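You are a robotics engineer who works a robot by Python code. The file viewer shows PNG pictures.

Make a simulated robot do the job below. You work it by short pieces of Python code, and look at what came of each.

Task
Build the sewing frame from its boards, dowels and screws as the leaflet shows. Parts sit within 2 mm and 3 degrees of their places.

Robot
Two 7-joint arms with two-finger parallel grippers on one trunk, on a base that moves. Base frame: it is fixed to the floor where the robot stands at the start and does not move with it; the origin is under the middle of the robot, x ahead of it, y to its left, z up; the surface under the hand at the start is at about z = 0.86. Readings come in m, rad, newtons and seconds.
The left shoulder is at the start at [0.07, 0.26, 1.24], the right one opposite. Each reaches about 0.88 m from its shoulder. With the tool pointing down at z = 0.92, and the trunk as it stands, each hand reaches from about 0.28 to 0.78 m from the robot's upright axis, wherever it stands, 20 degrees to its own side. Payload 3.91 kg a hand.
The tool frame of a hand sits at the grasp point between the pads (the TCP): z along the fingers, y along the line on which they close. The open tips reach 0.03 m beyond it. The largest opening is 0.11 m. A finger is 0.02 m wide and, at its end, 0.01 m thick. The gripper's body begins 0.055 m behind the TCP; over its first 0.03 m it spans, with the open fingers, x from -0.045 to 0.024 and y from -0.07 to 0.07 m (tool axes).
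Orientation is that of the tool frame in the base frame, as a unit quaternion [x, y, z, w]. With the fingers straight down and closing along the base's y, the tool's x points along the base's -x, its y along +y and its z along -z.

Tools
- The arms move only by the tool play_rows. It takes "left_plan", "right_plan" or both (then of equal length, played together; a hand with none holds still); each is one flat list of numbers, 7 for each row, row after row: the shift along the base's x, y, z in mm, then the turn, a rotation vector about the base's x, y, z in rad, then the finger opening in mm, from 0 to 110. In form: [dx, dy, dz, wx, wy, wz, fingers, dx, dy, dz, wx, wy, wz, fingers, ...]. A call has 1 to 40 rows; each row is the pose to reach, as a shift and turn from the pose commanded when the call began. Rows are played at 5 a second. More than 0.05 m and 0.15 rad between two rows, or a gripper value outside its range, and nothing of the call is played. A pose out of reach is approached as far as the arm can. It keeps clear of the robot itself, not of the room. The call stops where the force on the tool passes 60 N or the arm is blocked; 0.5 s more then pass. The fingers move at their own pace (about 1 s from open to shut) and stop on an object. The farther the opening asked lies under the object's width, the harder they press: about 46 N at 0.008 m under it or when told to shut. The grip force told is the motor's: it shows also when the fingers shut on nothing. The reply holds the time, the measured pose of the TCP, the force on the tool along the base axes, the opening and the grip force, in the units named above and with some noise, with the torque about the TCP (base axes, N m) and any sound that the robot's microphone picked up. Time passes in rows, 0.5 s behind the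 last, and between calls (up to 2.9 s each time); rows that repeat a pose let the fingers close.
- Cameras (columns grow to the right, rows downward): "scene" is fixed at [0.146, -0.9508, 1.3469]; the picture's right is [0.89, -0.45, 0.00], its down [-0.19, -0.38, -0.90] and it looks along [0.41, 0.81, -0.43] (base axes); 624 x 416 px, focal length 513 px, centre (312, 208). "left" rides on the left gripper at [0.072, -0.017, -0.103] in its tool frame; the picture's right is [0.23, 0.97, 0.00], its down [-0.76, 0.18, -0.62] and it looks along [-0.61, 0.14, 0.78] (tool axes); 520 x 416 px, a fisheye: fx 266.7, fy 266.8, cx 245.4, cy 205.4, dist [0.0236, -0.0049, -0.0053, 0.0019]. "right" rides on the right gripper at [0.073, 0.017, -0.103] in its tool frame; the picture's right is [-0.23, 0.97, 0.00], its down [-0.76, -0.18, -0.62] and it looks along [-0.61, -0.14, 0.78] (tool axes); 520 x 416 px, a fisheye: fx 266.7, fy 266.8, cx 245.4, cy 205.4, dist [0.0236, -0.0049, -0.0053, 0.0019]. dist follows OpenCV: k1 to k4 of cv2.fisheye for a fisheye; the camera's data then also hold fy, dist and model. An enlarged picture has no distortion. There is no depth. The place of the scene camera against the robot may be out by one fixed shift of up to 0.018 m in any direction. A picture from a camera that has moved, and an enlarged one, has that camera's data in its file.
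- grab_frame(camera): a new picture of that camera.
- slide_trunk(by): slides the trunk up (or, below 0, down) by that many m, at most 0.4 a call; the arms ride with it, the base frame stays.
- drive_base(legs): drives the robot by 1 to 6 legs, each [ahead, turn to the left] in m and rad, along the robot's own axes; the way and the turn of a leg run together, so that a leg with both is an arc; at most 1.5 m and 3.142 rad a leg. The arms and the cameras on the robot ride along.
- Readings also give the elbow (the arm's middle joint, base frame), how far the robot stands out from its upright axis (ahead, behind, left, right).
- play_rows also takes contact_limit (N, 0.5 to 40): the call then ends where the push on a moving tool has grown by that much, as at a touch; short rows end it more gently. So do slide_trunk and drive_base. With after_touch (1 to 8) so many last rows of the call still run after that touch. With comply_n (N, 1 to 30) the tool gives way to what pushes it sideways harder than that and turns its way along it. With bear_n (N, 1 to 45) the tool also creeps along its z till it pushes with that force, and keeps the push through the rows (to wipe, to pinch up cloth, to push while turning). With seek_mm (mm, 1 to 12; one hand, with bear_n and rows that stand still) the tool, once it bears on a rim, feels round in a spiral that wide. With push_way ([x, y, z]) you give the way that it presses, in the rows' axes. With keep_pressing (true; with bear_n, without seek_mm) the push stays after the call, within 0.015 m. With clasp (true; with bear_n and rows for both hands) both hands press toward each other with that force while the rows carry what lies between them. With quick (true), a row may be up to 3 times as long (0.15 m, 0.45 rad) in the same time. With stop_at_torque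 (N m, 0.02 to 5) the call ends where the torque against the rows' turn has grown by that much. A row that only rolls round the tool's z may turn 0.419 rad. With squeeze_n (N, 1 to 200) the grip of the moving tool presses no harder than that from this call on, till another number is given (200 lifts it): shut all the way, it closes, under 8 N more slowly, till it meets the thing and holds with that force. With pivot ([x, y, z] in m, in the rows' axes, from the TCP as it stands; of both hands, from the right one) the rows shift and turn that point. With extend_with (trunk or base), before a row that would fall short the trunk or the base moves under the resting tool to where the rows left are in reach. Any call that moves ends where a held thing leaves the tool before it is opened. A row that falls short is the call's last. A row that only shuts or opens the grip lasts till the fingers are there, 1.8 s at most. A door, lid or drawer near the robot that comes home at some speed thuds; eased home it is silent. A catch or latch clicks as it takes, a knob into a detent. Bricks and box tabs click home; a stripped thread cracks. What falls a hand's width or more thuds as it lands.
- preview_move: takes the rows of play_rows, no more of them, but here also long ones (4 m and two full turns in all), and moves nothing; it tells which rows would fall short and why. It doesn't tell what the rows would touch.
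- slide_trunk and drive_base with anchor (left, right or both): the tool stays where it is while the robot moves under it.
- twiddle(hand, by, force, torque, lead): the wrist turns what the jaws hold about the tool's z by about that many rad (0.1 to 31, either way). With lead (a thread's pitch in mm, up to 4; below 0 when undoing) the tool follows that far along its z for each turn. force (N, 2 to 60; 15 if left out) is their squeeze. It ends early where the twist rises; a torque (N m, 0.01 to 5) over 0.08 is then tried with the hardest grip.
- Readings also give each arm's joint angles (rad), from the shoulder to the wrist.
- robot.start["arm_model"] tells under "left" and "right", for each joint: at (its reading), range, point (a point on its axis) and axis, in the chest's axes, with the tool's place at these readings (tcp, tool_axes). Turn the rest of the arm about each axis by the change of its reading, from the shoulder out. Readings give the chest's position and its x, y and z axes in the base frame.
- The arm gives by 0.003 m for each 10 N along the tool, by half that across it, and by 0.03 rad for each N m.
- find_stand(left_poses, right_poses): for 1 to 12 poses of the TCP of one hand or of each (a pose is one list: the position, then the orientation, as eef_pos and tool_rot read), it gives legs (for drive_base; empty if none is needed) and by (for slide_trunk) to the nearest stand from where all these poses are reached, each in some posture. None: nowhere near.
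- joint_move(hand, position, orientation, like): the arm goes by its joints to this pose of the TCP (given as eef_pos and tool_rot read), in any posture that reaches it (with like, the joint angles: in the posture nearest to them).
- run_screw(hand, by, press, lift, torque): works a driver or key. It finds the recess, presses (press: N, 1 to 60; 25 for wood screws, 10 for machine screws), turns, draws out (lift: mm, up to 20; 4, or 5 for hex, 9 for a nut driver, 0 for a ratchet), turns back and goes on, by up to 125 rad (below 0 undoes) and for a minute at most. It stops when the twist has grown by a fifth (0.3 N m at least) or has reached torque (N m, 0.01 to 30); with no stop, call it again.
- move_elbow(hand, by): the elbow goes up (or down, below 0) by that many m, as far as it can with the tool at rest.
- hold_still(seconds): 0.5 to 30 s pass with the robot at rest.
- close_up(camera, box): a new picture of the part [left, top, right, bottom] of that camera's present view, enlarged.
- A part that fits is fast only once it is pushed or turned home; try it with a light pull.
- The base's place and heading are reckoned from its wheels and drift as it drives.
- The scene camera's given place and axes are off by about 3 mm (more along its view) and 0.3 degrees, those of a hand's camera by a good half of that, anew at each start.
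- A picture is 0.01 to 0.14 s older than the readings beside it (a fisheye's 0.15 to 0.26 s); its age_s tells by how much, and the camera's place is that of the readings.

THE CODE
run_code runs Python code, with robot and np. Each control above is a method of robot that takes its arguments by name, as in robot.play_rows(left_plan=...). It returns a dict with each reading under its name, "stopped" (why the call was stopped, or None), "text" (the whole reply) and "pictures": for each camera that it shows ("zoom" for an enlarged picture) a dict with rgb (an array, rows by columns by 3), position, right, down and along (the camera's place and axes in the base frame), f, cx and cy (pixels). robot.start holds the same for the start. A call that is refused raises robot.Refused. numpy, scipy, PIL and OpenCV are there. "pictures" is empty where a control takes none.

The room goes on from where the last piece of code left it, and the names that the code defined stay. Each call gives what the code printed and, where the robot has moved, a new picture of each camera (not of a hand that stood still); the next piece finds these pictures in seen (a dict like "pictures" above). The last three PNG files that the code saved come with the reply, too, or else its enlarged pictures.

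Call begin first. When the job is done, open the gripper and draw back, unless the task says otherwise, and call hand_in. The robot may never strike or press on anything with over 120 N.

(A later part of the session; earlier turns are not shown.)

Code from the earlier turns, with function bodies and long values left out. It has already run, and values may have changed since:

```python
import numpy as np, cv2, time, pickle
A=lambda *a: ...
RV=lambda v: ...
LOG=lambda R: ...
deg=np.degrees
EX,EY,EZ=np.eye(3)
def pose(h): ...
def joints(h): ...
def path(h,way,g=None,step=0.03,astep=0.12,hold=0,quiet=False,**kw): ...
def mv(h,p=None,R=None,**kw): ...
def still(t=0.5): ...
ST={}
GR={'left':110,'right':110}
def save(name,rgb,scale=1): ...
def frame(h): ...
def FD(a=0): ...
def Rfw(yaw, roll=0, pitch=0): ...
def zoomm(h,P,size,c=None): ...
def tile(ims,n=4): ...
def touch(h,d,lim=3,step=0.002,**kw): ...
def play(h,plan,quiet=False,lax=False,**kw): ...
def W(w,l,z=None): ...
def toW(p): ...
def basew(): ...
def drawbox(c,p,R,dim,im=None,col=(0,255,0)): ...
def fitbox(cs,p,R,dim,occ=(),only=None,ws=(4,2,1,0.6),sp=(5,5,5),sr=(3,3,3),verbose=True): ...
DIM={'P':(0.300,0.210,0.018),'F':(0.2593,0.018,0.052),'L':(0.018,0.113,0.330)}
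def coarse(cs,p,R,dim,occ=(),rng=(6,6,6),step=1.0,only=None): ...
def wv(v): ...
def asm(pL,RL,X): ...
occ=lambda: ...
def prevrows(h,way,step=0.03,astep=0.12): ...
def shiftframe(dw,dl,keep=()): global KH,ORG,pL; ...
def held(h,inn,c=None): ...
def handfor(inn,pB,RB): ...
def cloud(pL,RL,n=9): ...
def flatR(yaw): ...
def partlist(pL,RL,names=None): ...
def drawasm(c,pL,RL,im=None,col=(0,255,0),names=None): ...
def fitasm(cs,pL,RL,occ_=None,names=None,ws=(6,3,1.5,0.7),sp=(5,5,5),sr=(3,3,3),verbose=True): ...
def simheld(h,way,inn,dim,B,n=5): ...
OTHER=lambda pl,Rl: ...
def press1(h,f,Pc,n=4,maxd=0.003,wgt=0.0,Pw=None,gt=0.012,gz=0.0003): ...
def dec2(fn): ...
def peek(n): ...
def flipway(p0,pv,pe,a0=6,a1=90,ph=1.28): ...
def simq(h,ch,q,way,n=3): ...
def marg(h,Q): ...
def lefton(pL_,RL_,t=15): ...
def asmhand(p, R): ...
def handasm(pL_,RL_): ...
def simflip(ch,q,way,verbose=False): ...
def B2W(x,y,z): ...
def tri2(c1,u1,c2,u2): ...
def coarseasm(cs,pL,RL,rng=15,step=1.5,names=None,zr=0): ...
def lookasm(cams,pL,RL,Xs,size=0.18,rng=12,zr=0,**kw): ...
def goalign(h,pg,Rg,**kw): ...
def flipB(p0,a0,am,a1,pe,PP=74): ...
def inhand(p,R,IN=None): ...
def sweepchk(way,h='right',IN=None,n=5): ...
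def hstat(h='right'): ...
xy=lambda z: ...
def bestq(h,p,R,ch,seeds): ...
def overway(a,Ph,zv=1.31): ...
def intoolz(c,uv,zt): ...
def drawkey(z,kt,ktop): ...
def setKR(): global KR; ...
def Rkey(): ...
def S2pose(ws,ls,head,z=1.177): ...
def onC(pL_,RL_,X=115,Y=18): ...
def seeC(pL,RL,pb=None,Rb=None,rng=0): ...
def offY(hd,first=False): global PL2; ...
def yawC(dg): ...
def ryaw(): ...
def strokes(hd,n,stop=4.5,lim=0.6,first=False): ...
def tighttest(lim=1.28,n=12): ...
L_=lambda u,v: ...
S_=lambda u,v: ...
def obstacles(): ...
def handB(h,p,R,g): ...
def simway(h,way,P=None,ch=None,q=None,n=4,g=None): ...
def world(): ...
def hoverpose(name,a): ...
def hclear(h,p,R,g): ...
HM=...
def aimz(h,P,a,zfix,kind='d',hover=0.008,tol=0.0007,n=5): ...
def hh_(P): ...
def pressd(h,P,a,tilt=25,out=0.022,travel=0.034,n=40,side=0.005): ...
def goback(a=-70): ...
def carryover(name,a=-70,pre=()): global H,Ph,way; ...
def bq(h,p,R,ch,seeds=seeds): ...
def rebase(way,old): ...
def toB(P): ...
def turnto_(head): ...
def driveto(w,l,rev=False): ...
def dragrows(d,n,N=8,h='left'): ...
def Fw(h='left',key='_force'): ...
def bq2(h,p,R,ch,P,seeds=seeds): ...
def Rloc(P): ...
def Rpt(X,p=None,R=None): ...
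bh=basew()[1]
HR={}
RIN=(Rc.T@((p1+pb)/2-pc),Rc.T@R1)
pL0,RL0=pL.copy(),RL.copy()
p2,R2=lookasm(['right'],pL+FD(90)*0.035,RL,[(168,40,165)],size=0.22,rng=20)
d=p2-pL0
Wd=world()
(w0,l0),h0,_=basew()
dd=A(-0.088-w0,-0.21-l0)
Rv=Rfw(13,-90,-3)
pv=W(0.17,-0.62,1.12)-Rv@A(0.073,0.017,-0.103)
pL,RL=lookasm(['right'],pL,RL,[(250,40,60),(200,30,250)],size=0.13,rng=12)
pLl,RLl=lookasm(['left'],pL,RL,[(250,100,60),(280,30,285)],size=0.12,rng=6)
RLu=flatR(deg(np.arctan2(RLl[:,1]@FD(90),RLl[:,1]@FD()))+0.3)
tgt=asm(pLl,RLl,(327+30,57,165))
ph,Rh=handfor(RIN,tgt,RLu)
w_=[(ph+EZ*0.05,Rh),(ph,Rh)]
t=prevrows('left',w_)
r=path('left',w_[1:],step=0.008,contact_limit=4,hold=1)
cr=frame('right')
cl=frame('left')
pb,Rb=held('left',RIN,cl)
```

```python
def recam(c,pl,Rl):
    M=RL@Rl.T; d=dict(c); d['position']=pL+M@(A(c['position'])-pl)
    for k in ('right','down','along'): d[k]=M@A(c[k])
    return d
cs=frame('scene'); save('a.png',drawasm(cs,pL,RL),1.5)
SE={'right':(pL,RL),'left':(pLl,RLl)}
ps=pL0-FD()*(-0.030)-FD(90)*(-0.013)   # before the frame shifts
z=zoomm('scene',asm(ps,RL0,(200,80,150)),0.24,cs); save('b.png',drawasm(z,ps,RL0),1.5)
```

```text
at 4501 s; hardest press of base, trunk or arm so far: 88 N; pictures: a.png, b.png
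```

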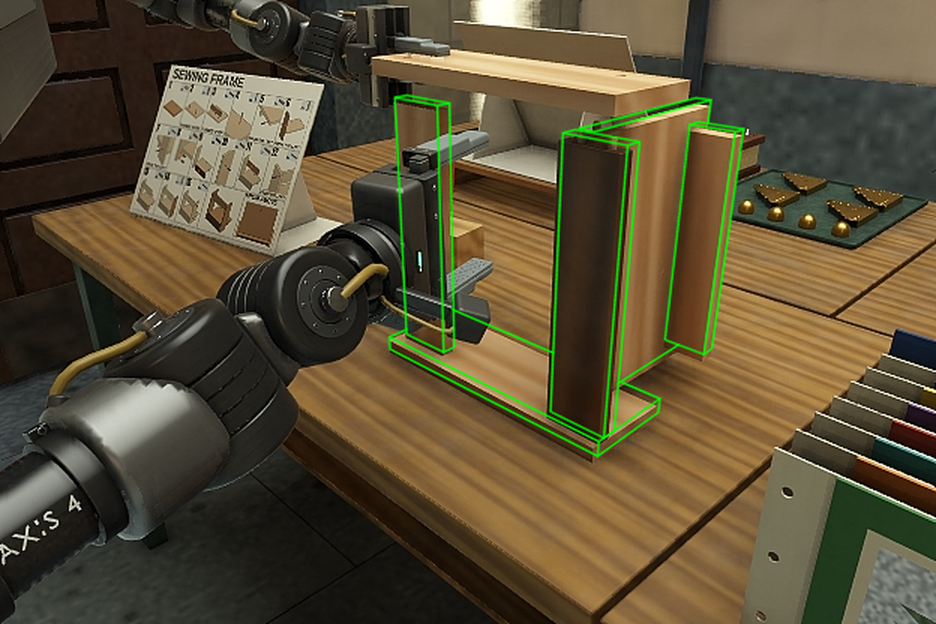

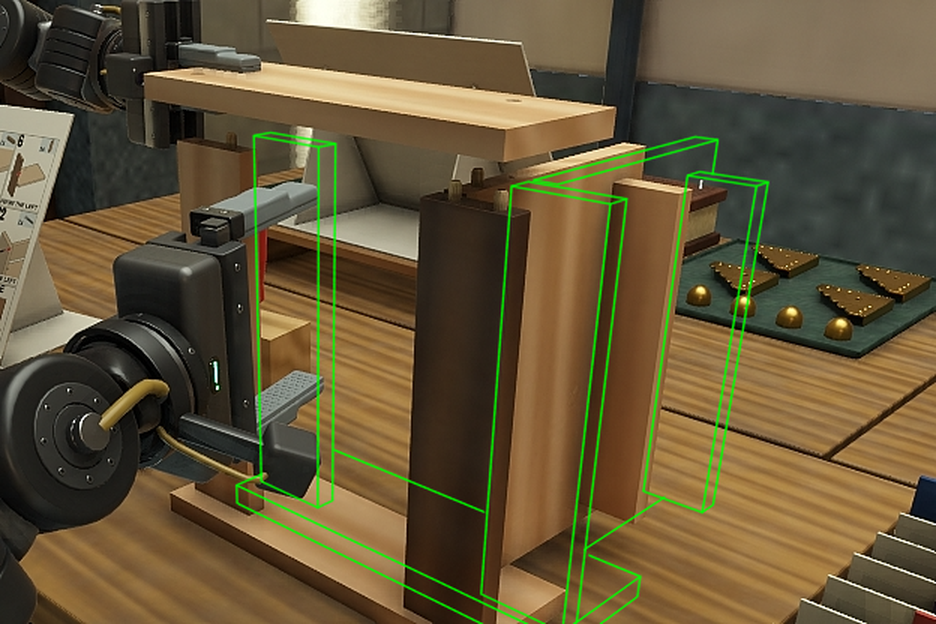

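```python
SE['scene']=(pL-EZ*0.005,RL)
VIEW={'right':[((300,30,45),0.07),((300,30,275),0.07),((180,30,150),0.2)],'left':[((300,60,60),0.10),((300,50,285),0.05)],'scene':[((290,70,40),0.11),((200,60,165),0.24)]}
def seeR(first=False,cams=('right','left','scene'),init=None):
    global pRc,RRc
    zs=[]; o0=occ(); cl=frame('left'); pb,Rb=held('left',RIN,cl) if init is None else init
    for cn in cams:
        c=cl if cn=='left' else frame(cn); pl,Rl=SE[cn]; z=[zoomm(cn,asm(pl,Rl,X),s,c) for X,s in VIEW[cn]]
        o=list(o0)+[(pb,Rb,A(DIM['R'])+0.006)]
        if first and cn=='scene': pl=coarseasm(z,pl,Rl,8,zr=6)
        pl,Rl=fitasm(z,pl,Rl,o,ws=(3,1.5,0.7) if first else (1.5,1,0.6),sp=(3,3,3),sr=(0.4,0.4,0.6),verbose=first); SE[cn]=(pl,Rl)
        zs+=[(cn,recam(x,pl,Rl)) for x in z]
    if init is None: pl,Rl=SE['left']; M=RL@Rl.T; pb,Rb=pL+M@(pb-pl),M@Rb
    o=list(o0)+[(b[0],b[1],b[2]) for b in partlist(pL,RL).values()]
    Z=[z for _,z in zs]
    if first: pb=coarse(Z,pb,Rb,DIM['R'],o,rng=(4,4,4))
    pRc,RRc=fitbox(Z,pb,Rb,DIM['R'],o,ws=(3,1.5,0.8,0.5),sp=(3,3,3),sr=(1,1,1),verbose=first)
    E={}
    for k in ('D1','D2','P','C','Ps'):
        E[k]=RL.T@(Rpt(HR[k],pRc,RRc)-asm(pL,RL,HM[k]))*1000
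    print('  '+' | '.join('%s up %.1f dY %.1f dZ %.1f'%(k,*E[k]) for k in E))
    ims=[drawbox(z,pRc,RRc,DIM['R'],drawasm(z,pL,RL)) for cn,z in zs]
    save('a.png',tile([ims[i] for i in range(len(ims)) if i!=2][:6],3),1.0)
    return E
E=seeR(True)
```

```text
asm shift [-0.5  0.2 -0. ] turn [-0.01  0.05 -0.06] C:168/253 D:377/448 F:64/217 L:146/288 | L [ 0.4404 -0.4149  0.8706] X [-0.002 -0.002  1.   ] Y [1.    0.011 0.002]
  asm shift [-0.7 -1.3  0.5] turn [ 0.42 -0.07  0.45] C:79/81 D:325/358 P:247/265 | L [ 0.4362 -0.4168  0.8693] X [-0.  0.  1.] Y [1.    0.009 0.   ]
  coarse [-7.7 -2.8  0. ]
  asm shift [ 3.   2.4 -0.4] turn [-0.06 -0.04 -1.04] C:56/110 D:361/513 F:503/535 L:188/238 P:344/374 | L [ 0.4362 -0.4155  0.8652] X [-0.003 -0.001  1.   ] Y [ 1.    -0.006  0.003]
  coarse [ 0. -2.  0.] 28.53
  fit shift [ 0.3 -0.1 -0.5] turn [-0.    0.42 -0.24] 0-1-1:6/30 0-1+1:6/8 0+1-1:16/40 0+1+1:0/5 1-1-1:114/185 1-1+1:103/144 1+1-1:3/20 1+1+1:6/16 2-1-1:263/307 2-1+1:83/245 2+1-1:200/255 2+1+1:194/240
  D1 up 30.7 dY -0.5 dZ 4.5 | D2 up 30.8 dY -0.1 dZ 4.5 | P up 30.4 dY 0.1 dZ 3.8 | C up 31.1 dY 2.2 dZ 4.2 | Ps up 30.0 dY 0.5 dZ 3.5
at 4501 s; hardest press of base, trunk or arm so far: 88 N; pictures: a.png
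```

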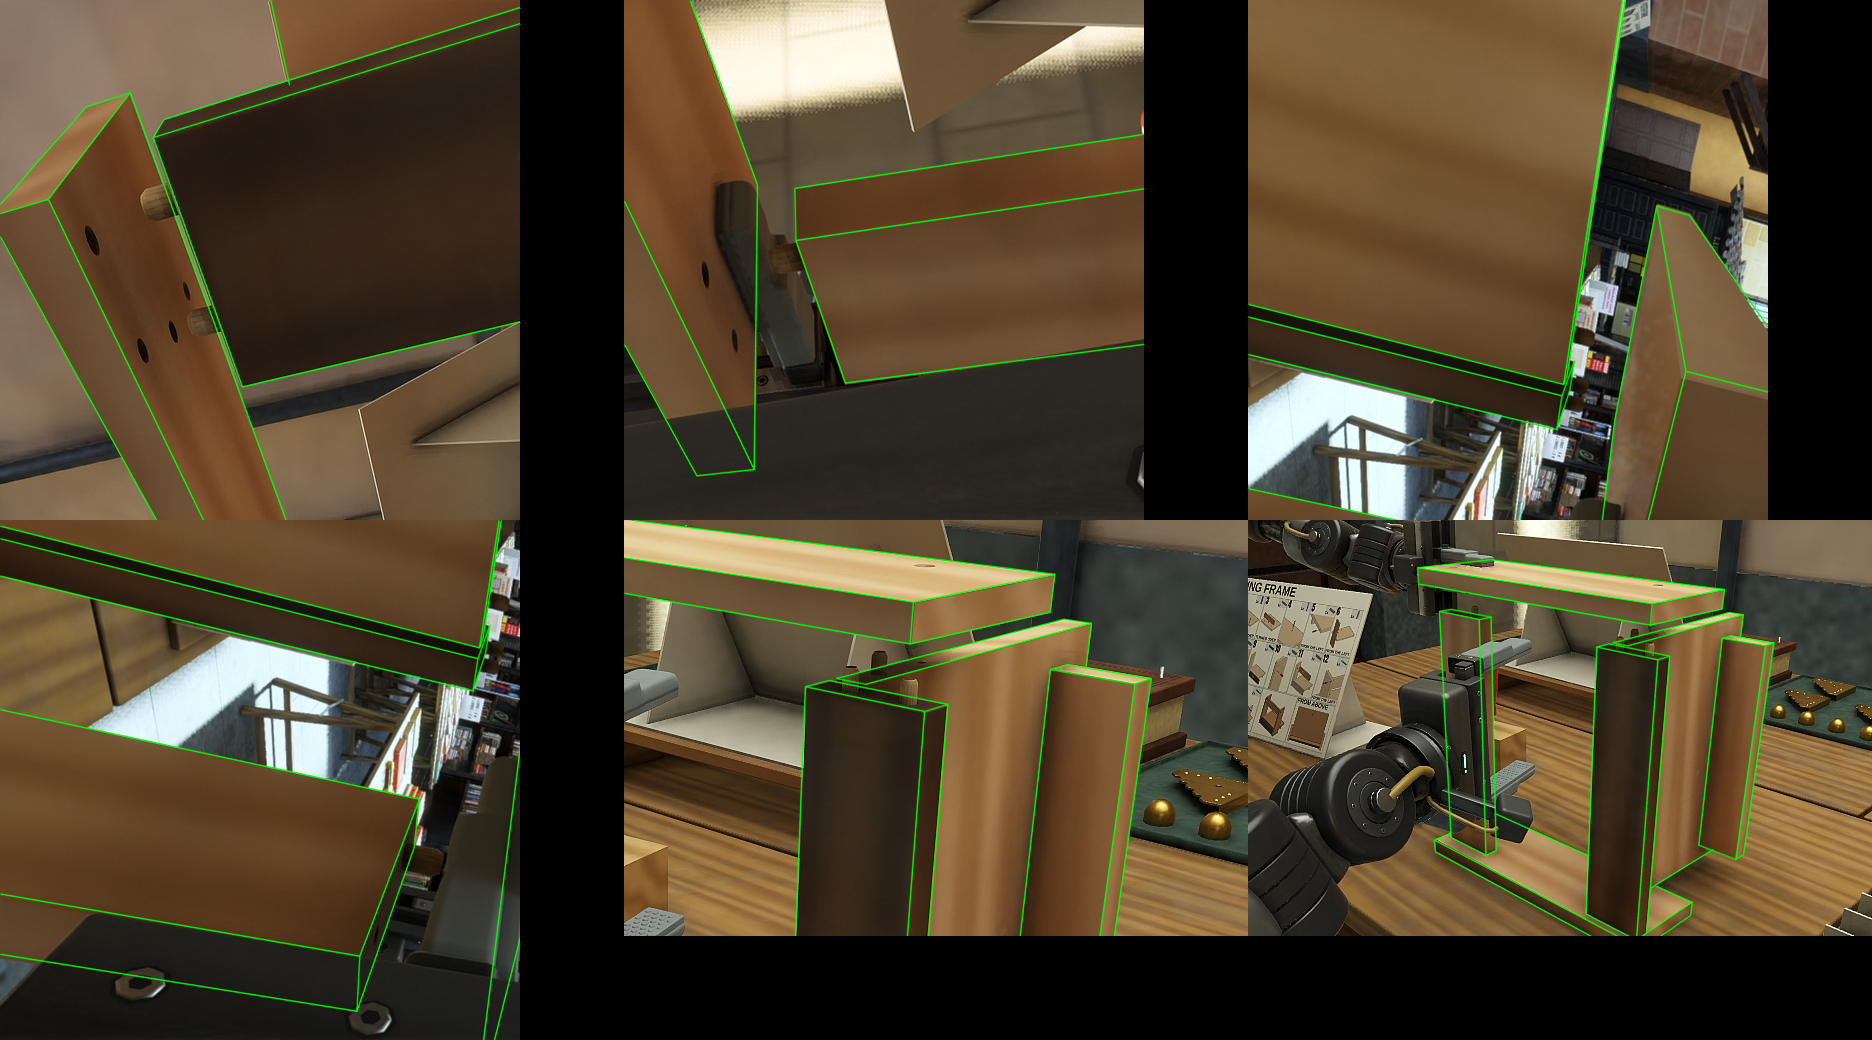

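```python
def stepR(E,up,gain=1.0,upD=None,lim=3):
    X=np.array([HR[k] for k in E])*0.001; T=np.array([A(HM[k])*0.001 for k in E])
    cur=np.array([Rpt(HR[k],pRc,RRc) for k in E])
    upD=up if upD is None else upD
    tg=np.array([asm(pL,RL,A(HM[k])+A(upD+(up-upD)*(HM[k][2]-40)/228,0,0)) for k in E])
    wts=A([1,1,1,3,0.5]); cc=(cur*wts[:,None]).sum(0)/wts.sum(); ct=(tg*wts[:,None]).sum(0)/wts.sum()
    U,S,Vt=np.linalg.svd(((tg-ct)*wts[:,None]).T@(cur-cc)); M=U@np.diag([1,1,np.linalg.det(U@Vt)])@Vt
    rv=LOG(M)*gain; tr=(ct-cc); tr=A(tr[0]*gain,tr[1]*gain,tr[2]); M=RV(rv)
    tcp=Rpt((327,61,308),pRc,RRc); d=cc+tr+M@(tcp-cc)-tcp
    print('  move',(wv(d)*1000).round(1),'turn',deg(wv(rv)).round(2))
    n=max(1,int(np.ceil(np.linalg.norm(d)/0.004))); rows=[]
    for i in range(1,n+1): rows+=list(d*1000*i/n)+list(rv*i/n)+[GR['left']]
    r=play('left',[float(x) for x in rows],contact_limit=lim); still(0.8); return r
r=stepR(E,15.5); E=seeR(); print(Fw(key='_mean force'))
```

```text
move [ -2.6  -3.9 -15.3] turn [-0.1  -0.64  0.58]
  D1 up 16.2 dY 0.2 dZ -0.6 | D2 up 16.1 dY 0.3 dZ -0.6 | P up 15.9 dY 0.3 dZ -0.8 | C up 15.5 dY 0.2 dZ -0.7 | Ps up 15.7 dY 0.7 dZ -0.7
[-0.  -0.3 -4.5]
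at 4503 s; hardest press of base, trunk or arm so far: 88 N; pictures: scene, left, a.png
```

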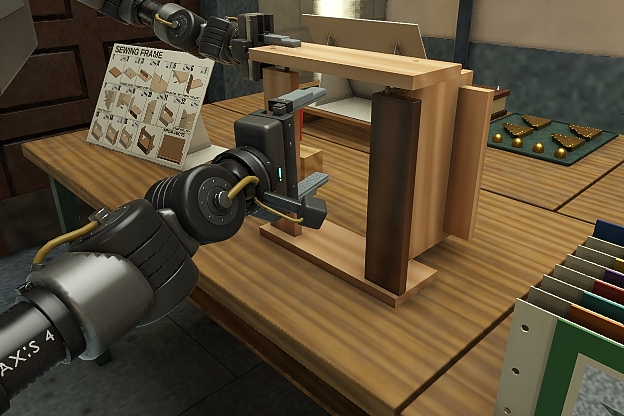

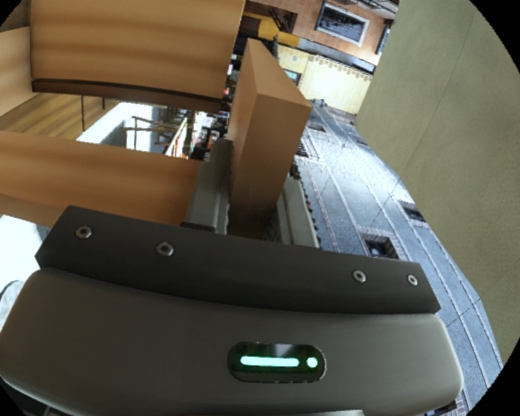

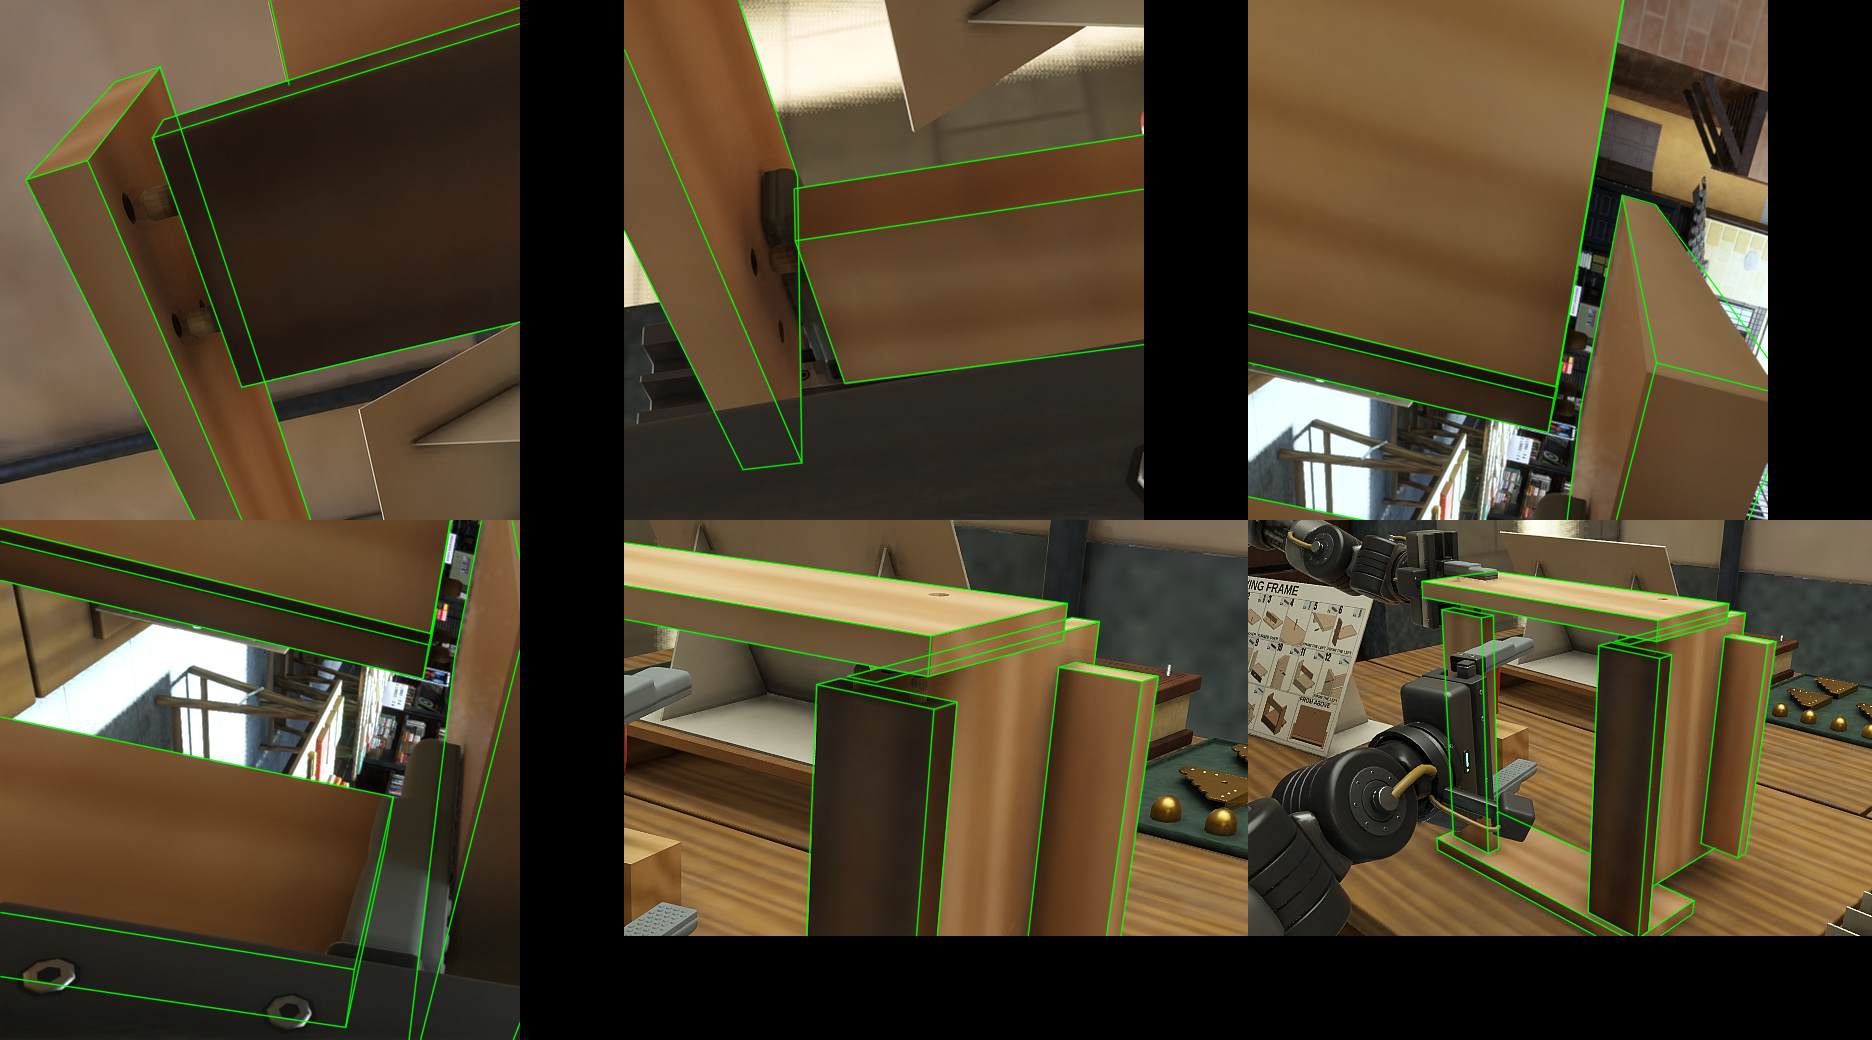

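```python
r=stepR(E,13.5,gain=0.8); E=seeR()
assert max(max(abs(e[1]),abs(e[2])) for e in E.values())<1.0
r=touch('left',(0,0,-0.007),3,step=0.001); still(0.8); print(r['stopped'] is not None,Fw(key='_mean force'),ST['left_wrist_torque']); E=seeR()
```

```text
move [-0.2  0.5 -1.8] turn [ 0.12 -0.26 -0.02]
  D1 up 14.0 dY -0.7 dZ -0.9 | D2 up 13.8 dY -0.8 dZ -0.9 | P up 14.0 dY -0.8 dZ -0.9 | C up 13.2 dY -2.4 dZ -1.0 | Ps up 14.2 dY -0.5 dZ -0.6
Traceback (most recent call last):
  File "code483", line 2, in <module>
    assert max(max(abs(e[1]),abs(e[2])) for e in E.values())<1.0
           ^^^^^^^^^^^^^^^^^^^^^^^^^^^^^^^^^^^^^^^^^^^^^^^^^^^^^
AssertionError
at 4504 s; hardest press of base, trunk or arm so far: 88 N; pictures: scene, a.png
```

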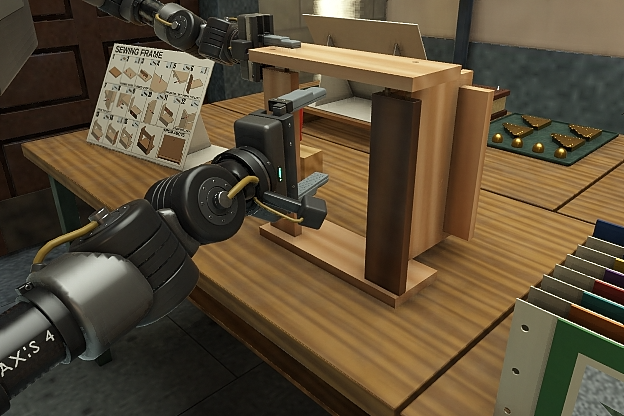

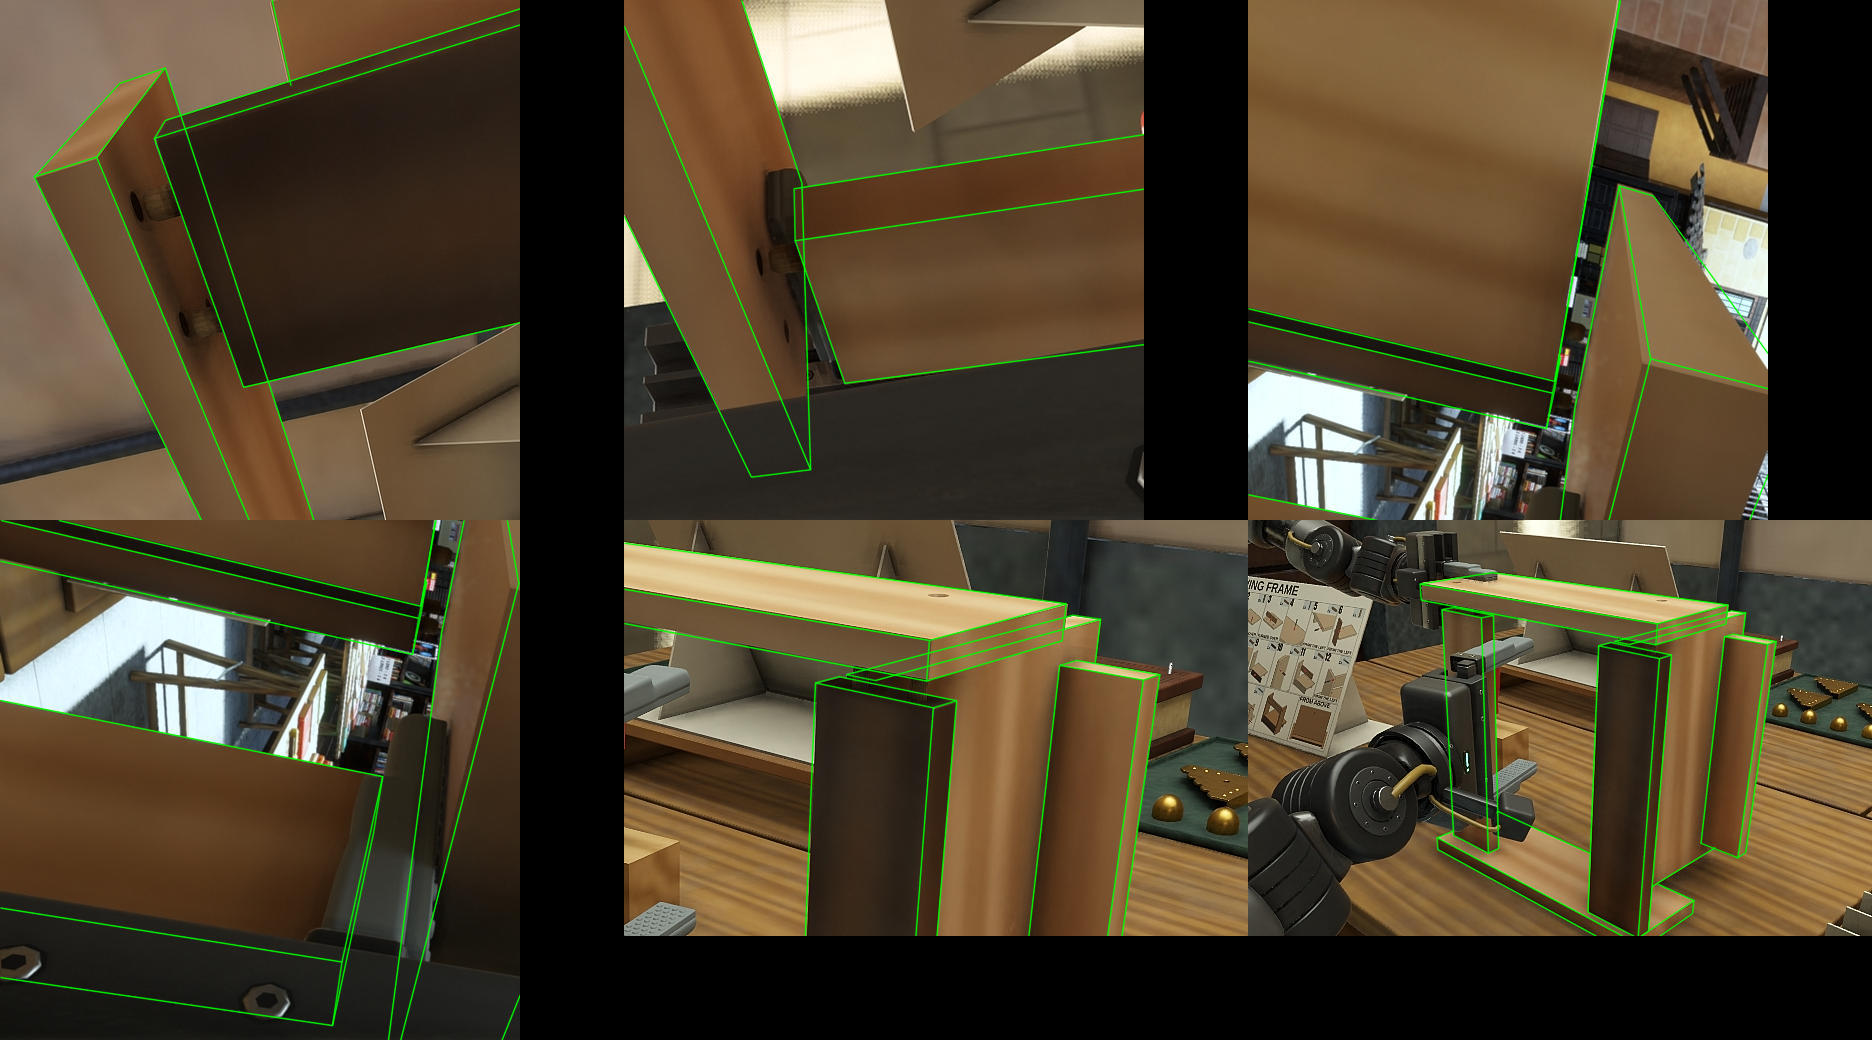

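```python
still(1.0); E=seeR(); print(joints('left').round(3))
for it in range(4):
    if max(max(abs(E[k][1]),abs(E[k][2])) for k in ('D1','D2','P','C'))<0.7: break
    r=stepR(E,13.8,gain=0.8); E=seeR(); print(joints('left').round(3))
```

```text
D1 up 14.1 dY 0.4 dZ -0.7 | D2 up 14.1 dY 0.3 dZ -0.7 | P up 14.0 dY 0.4 dZ -0.9 | C up 13.8 dY -0.4 dZ -0.9 | Ps up 14.0 dY 0.7 dZ -0.7
[ 0.983  1.002 -1.532  2.012  0.199  0.208 -0.487]
  move [ 0.4  0.6 -0. ] turn [ 0.05 -0.01 -0.16]
  D1 up 14.2 dY 1.4 dZ 7.4 | D2 up 14.1 dY 1.3 dZ 7.4 | P up 14.1 dY 1.3 dZ 7.3 | C up 13.8 dY 0.2 dZ 7.3 | Ps up 14.1 dY 1.6 dZ 7.6
[ 0.983  1.005 -1.531  2.012  0.197  0.213 -0.485]
  move [ 0.1 -6.   0. ] turn [ 0.07  0.   -0.24]
  D1 up 13.6 dY -1.8 dZ 2.7 | D2 up 13.6 dY -1.5 dZ 2.7 | P up 13.8 dY -1.3 dZ 2.2 | C up 13.7 dY -0.1 dZ 2.5 | Ps up 14.0 dY -1.0 dZ 2.1
[ 0.99   0.991 -1.531  2.002  0.187  0.215 -0.483]
  move [-0.1 -1.8 -0. ] turn [-0.01  0.23  0.29]
  D1 up 13.4 dY 0.3 dZ 1.1 | D2 up 13.5 dY 0.4 dZ 1.1 | P up 13.6 dY 0.4 dZ 0.9 | C up 14.1 dY 0.2 dZ 1.0 | Ps up 13.7 dY 0.8 dZ 1.0
[ 0.986  0.988 -1.527  2.007  0.188  0.197 -0.48 ]
  move [-0.1 -0.8 -0.3] turn [-0.11  0.07 -0.05]
  D1 up 13.5 dY -0.1 dZ 0.5 | D2 up 13.6 dY 0.2 dZ 0.5 | P up 13.7 dY 0.3 dZ 0.0 | C up 14.6 dY 1.6 dZ 0.3 | Ps up 13.8 dY 0.7 dZ -0.1
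[ 0.986  0.984 -1.527  2.007  0.188  0.195 -0.48 ]
at 4511 s; hardest press of base, trunk or arm so far: 88 N; pictures: scene, left, a.png
```

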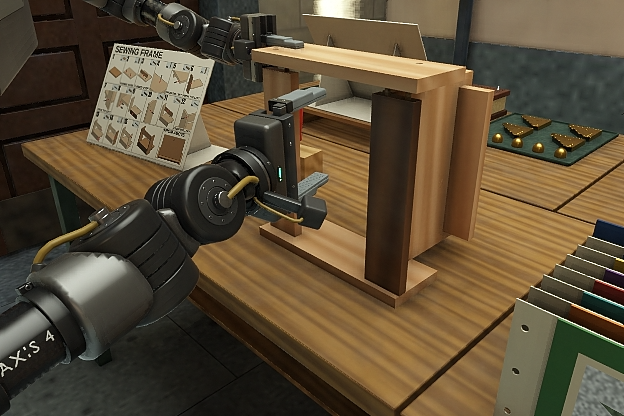

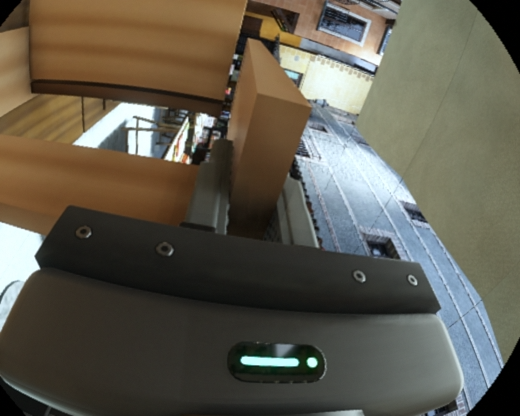

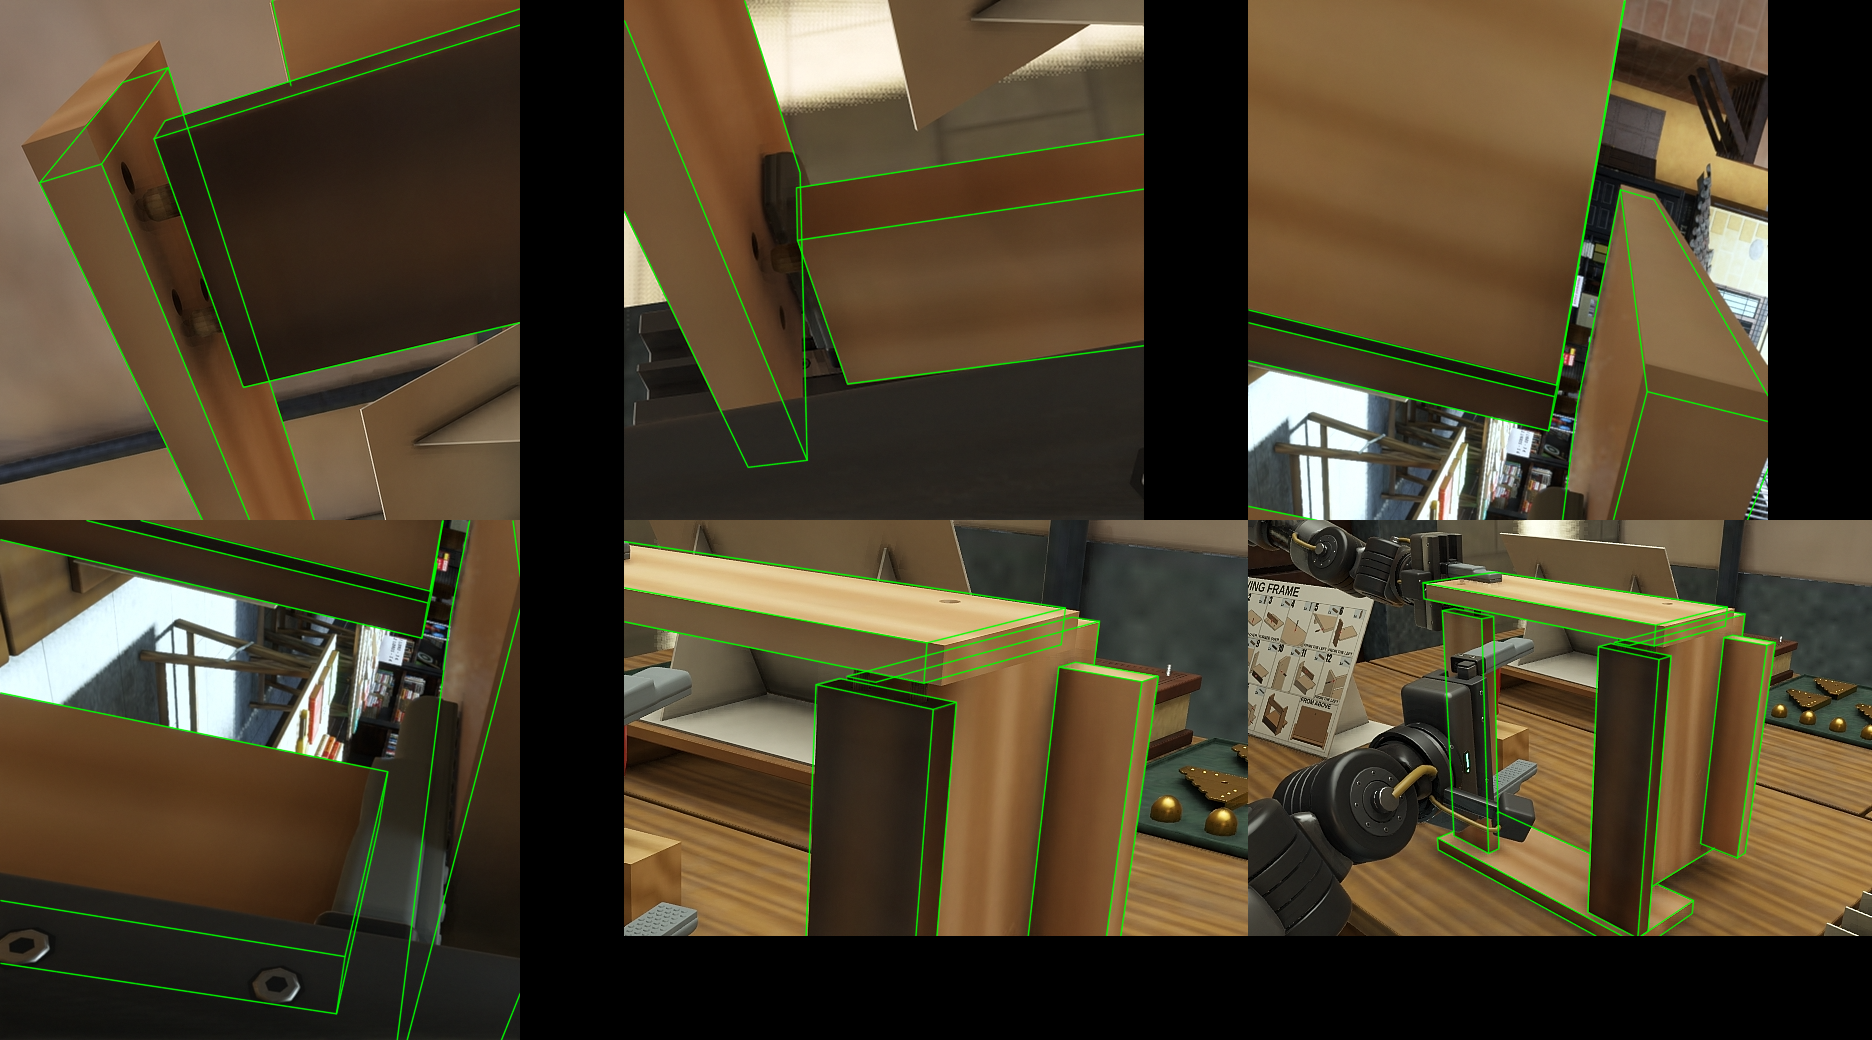

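```python
def seeR(rng=(3,3,2),show=True):
    global pRc,RRc
    o0=list(occ()); zs={}; cl=frame('left')
    for cn in ('right','scene'):
        c=frame(cn); pl,Rl=SE[cn]; z=[zoomm(cn,asm(pl,Rl,X),s,c) for X,s in VIEW[cn]]
        M=Rl@RL.T; o=o0+[(pl+M@(pRc-pL),M@RRc,A(DIM['R'])+A(0.006,0.008,0.02))]
        pl,Rl=fitasm(z,pl,Rl,o,ws=(2,1,0.6),sp=(1.5,1.5,1.5),sr=(0.2,0.2,0.3),verbose=False); SE[cn]=(pl,Rl)
        zs[cn]=[recam(x,pl,Rl) for x in z]
    o=o0+[(b[0],b[1],b[2]) for b in partlist(pL,RL).values()]; Z=zs['right']+zs['scene']
    import io,contextlib
    with contextlib.redirect_stdout(io.StringIO()): pb=coarse(Z,pRc,RRc,DIM['R'],o,rng=rng)
    pb,Rb=fitbox(Z,pb,RRc,DIM['R'],o,ws=(2.5,1.3,0.7),sp=(3,3,3),sr=(1,1,1),verbose=False)
    def errs(pb,Rb): return {k:RL.T@(Rpt(HR[k],pb,Rb)-asm(pL,RL,HM[k]))*1000 for k in ('D1','D2','P','C','Ps')}
    def pr(t,E): print('  '+t+' '+' | '.join('%s %.1f %.1f %.1f'%(k,*E[k]) for k in E))
    pr('r+s',errs(pb,Rb))
    ph,Rh=held('left',RIN,cl); M=Rh@Rb.T; pl,Rl=ph+M@(pL-pb),M@RL
    z=[zoomm('left',asm(pl,Rl,X),s,cl) for X,s in VIEW['left']]
    pl,Rl=fitasm(z,pl,Rl,o0+[(ph,Rh,A(DIM['R'])+0.006)],ws=(3,1.5,0.7),sp=(3,0.7,3),sr=(0.5,0.5,0.5),verbose=False); SE['left']=(pl,Rl)
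    zs['left']=[recam(x,pl,Rl) for x in z]
    pRc,RRc=fitbox(Z+zs['left'],pb,Rb,DIM['R'],o,ws=(2,1.2,0.7),sp=(3,3,3),sr=(1,1,1),verbose=False)
    E=errs(pRc,RRc); pr('all',E)
    ims=[drawbox(z,pRc,RRc,DIM['R'],drawasm(z,pL,RL)) for z in zs['right'][:2]+zs['scene'][:1]+zs['left']+zs['scene'][1:]]
    save('a.png',tile(ims,3),1.0)
    return E
pRc=pRc-FD(90)*0.008
E=seeR((5,6,3))
```

```text
r+s D1 13.3 -0.2 -7.6 | D2 13.4 -0.1 -7.6 | P 13.4 0.0 -7.9 | C 14.2 0.3 -7.8 | Ps 13.3 0.4 -7.9
  all D1 13.4 0.0 -7.7 | D2 13.5 0.1 -7.7 | P 13.3 0.1 -7.9 | C 14.0 -0.0 -7.9 | Ps 13.1 0.5 -7.8
at 4511 s; hardest press of base, trunk or arm so far: 88 N; pictures: a.png
```

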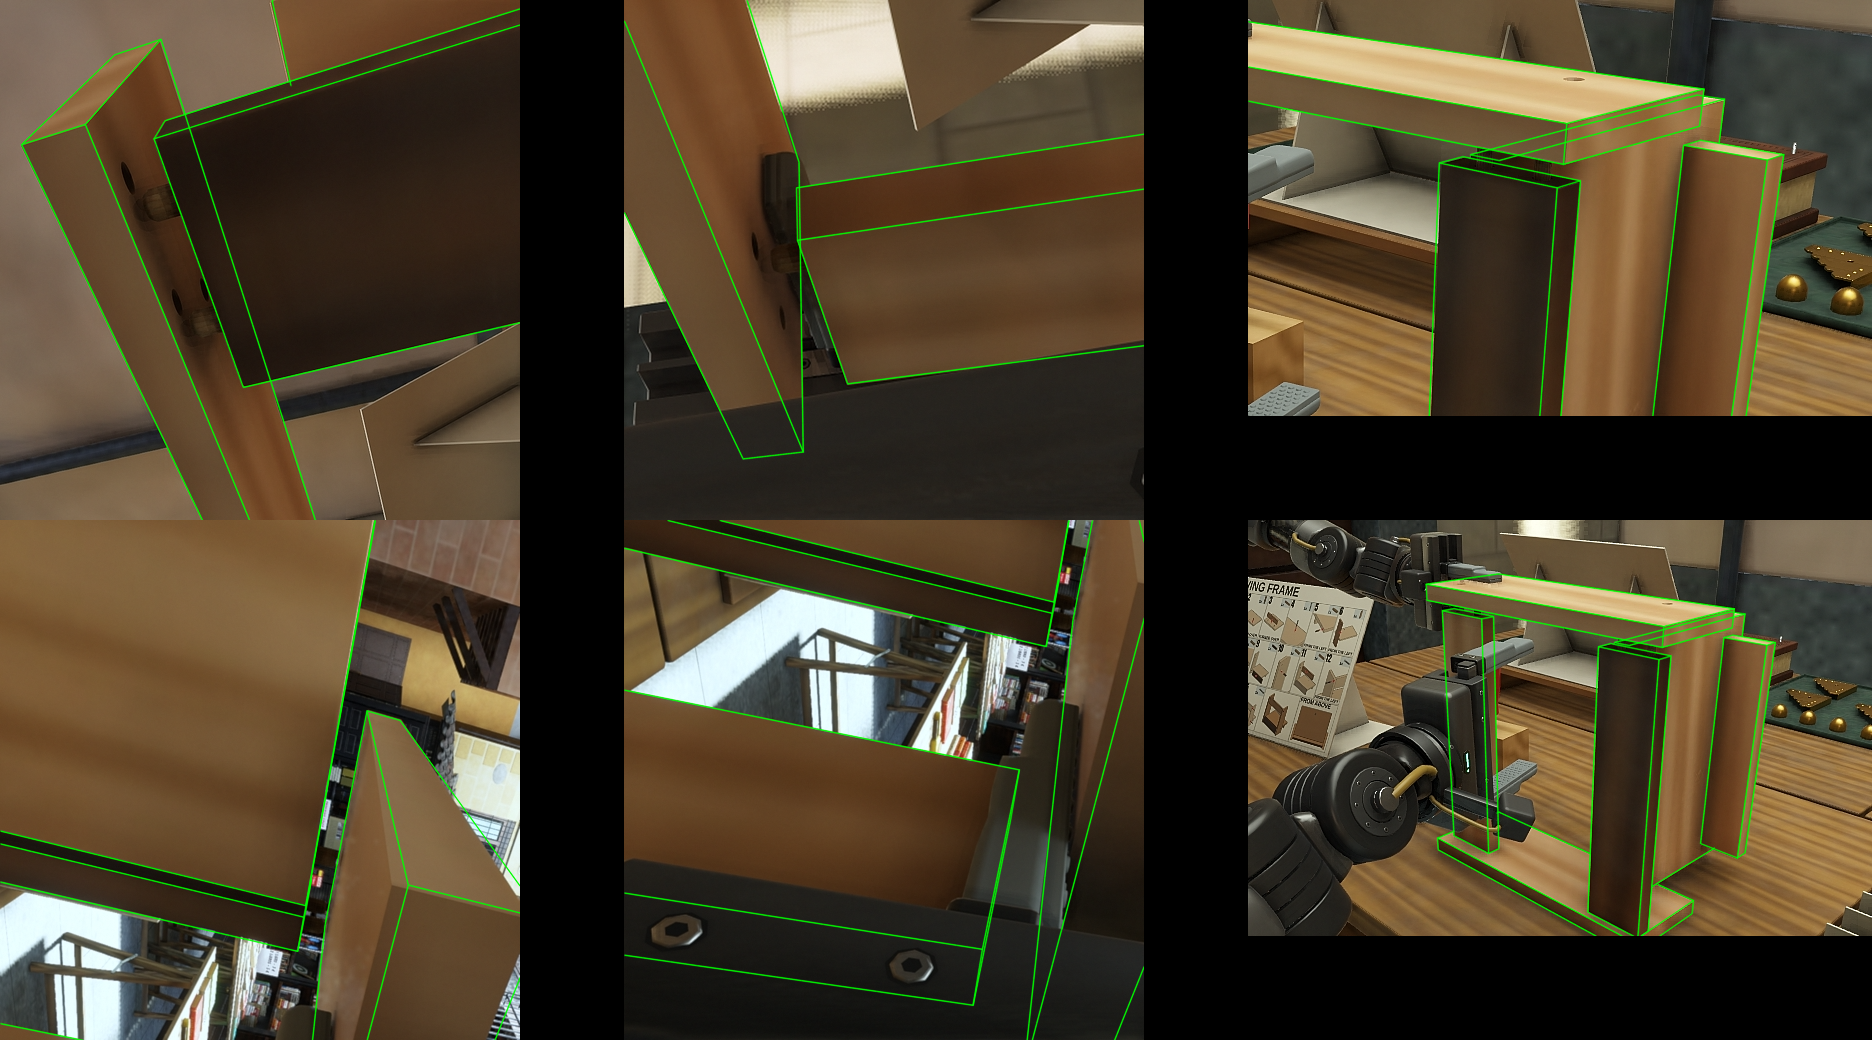

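```python
def stepR(E,up,gain=1.0,upD=None,lim=3):
    global pRc,RRc
    cur=np.array([Rpt(HR[k],pRc,RRc) for k in E]); upD=up if upD is None else upD
    tg=np.array([asm(pL,RL,A(HM[k])+A(upD+(up-upD)*(HM[k][2]-40)/228,0,0)) for k in E])
    wts=A([1,1,1,3,0.5]); cc=(cur*wts[:,None]).sum(0)/wts.sum(); ct=(tg*wts[:,None]).sum(0)/wts.sum()
    U,S,Vt=np.linalg.svd(((tg-ct)*wts[:,None]).T@(cur-cc)); M=U@np.diag([1,1,np.linalg.det(U@Vt)])@Vt
    rv=LOG(M)*gain; tr=(ct-cc); tr=A(tr[0]*gain,tr[1]*gain,tr[2]); M=RV(rv)
    tcp=Rpt((327,61,308),pRc,RRc); d=cc+tr+M@(tcp-cc)-tcp
    print('  move',(wv(d)*1000).round(1),'turn',deg(wv(rv)).round(2))
    n=max(1,int(np.ceil(np.linalg.norm(d)/0.004))); rows=[]
    for i in range(1,n+1): rows+=list(d*1000*i/n)+list(rv*i/n)+[GR['left']]
    r=play('left',[float(x) for x in rows],contact_limit=lim); still(0.8)
    pRc=cc+tr+M@(pRc-cc); RRc=M@RRc
    return r
r=stepR(E,13.8); E=seeR()
```

```text
move [-0.1  7.8 -0.1] turn [-0.15 -0.29 -0.03]
  r+s D1 14.3 -0.9 0.3 | D2 14.2 -0.7 0.3 | P 14.3 -0.6 -0.1 | C 14.1 0.2 0.1 | Ps 14.4 -0.2 -0.2
  all D1 14.3 -0.8 0.3 | D2 14.2 -0.7 0.2 | P 14.3 -0.6 -0.1 | C 13.9 -0.3 0.1 | Ps 14.4 -0.3 -0.1
at 4513 s; hardest press of base, trunk or arm so far: 88 N; pictures: scene, left, a.png
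```

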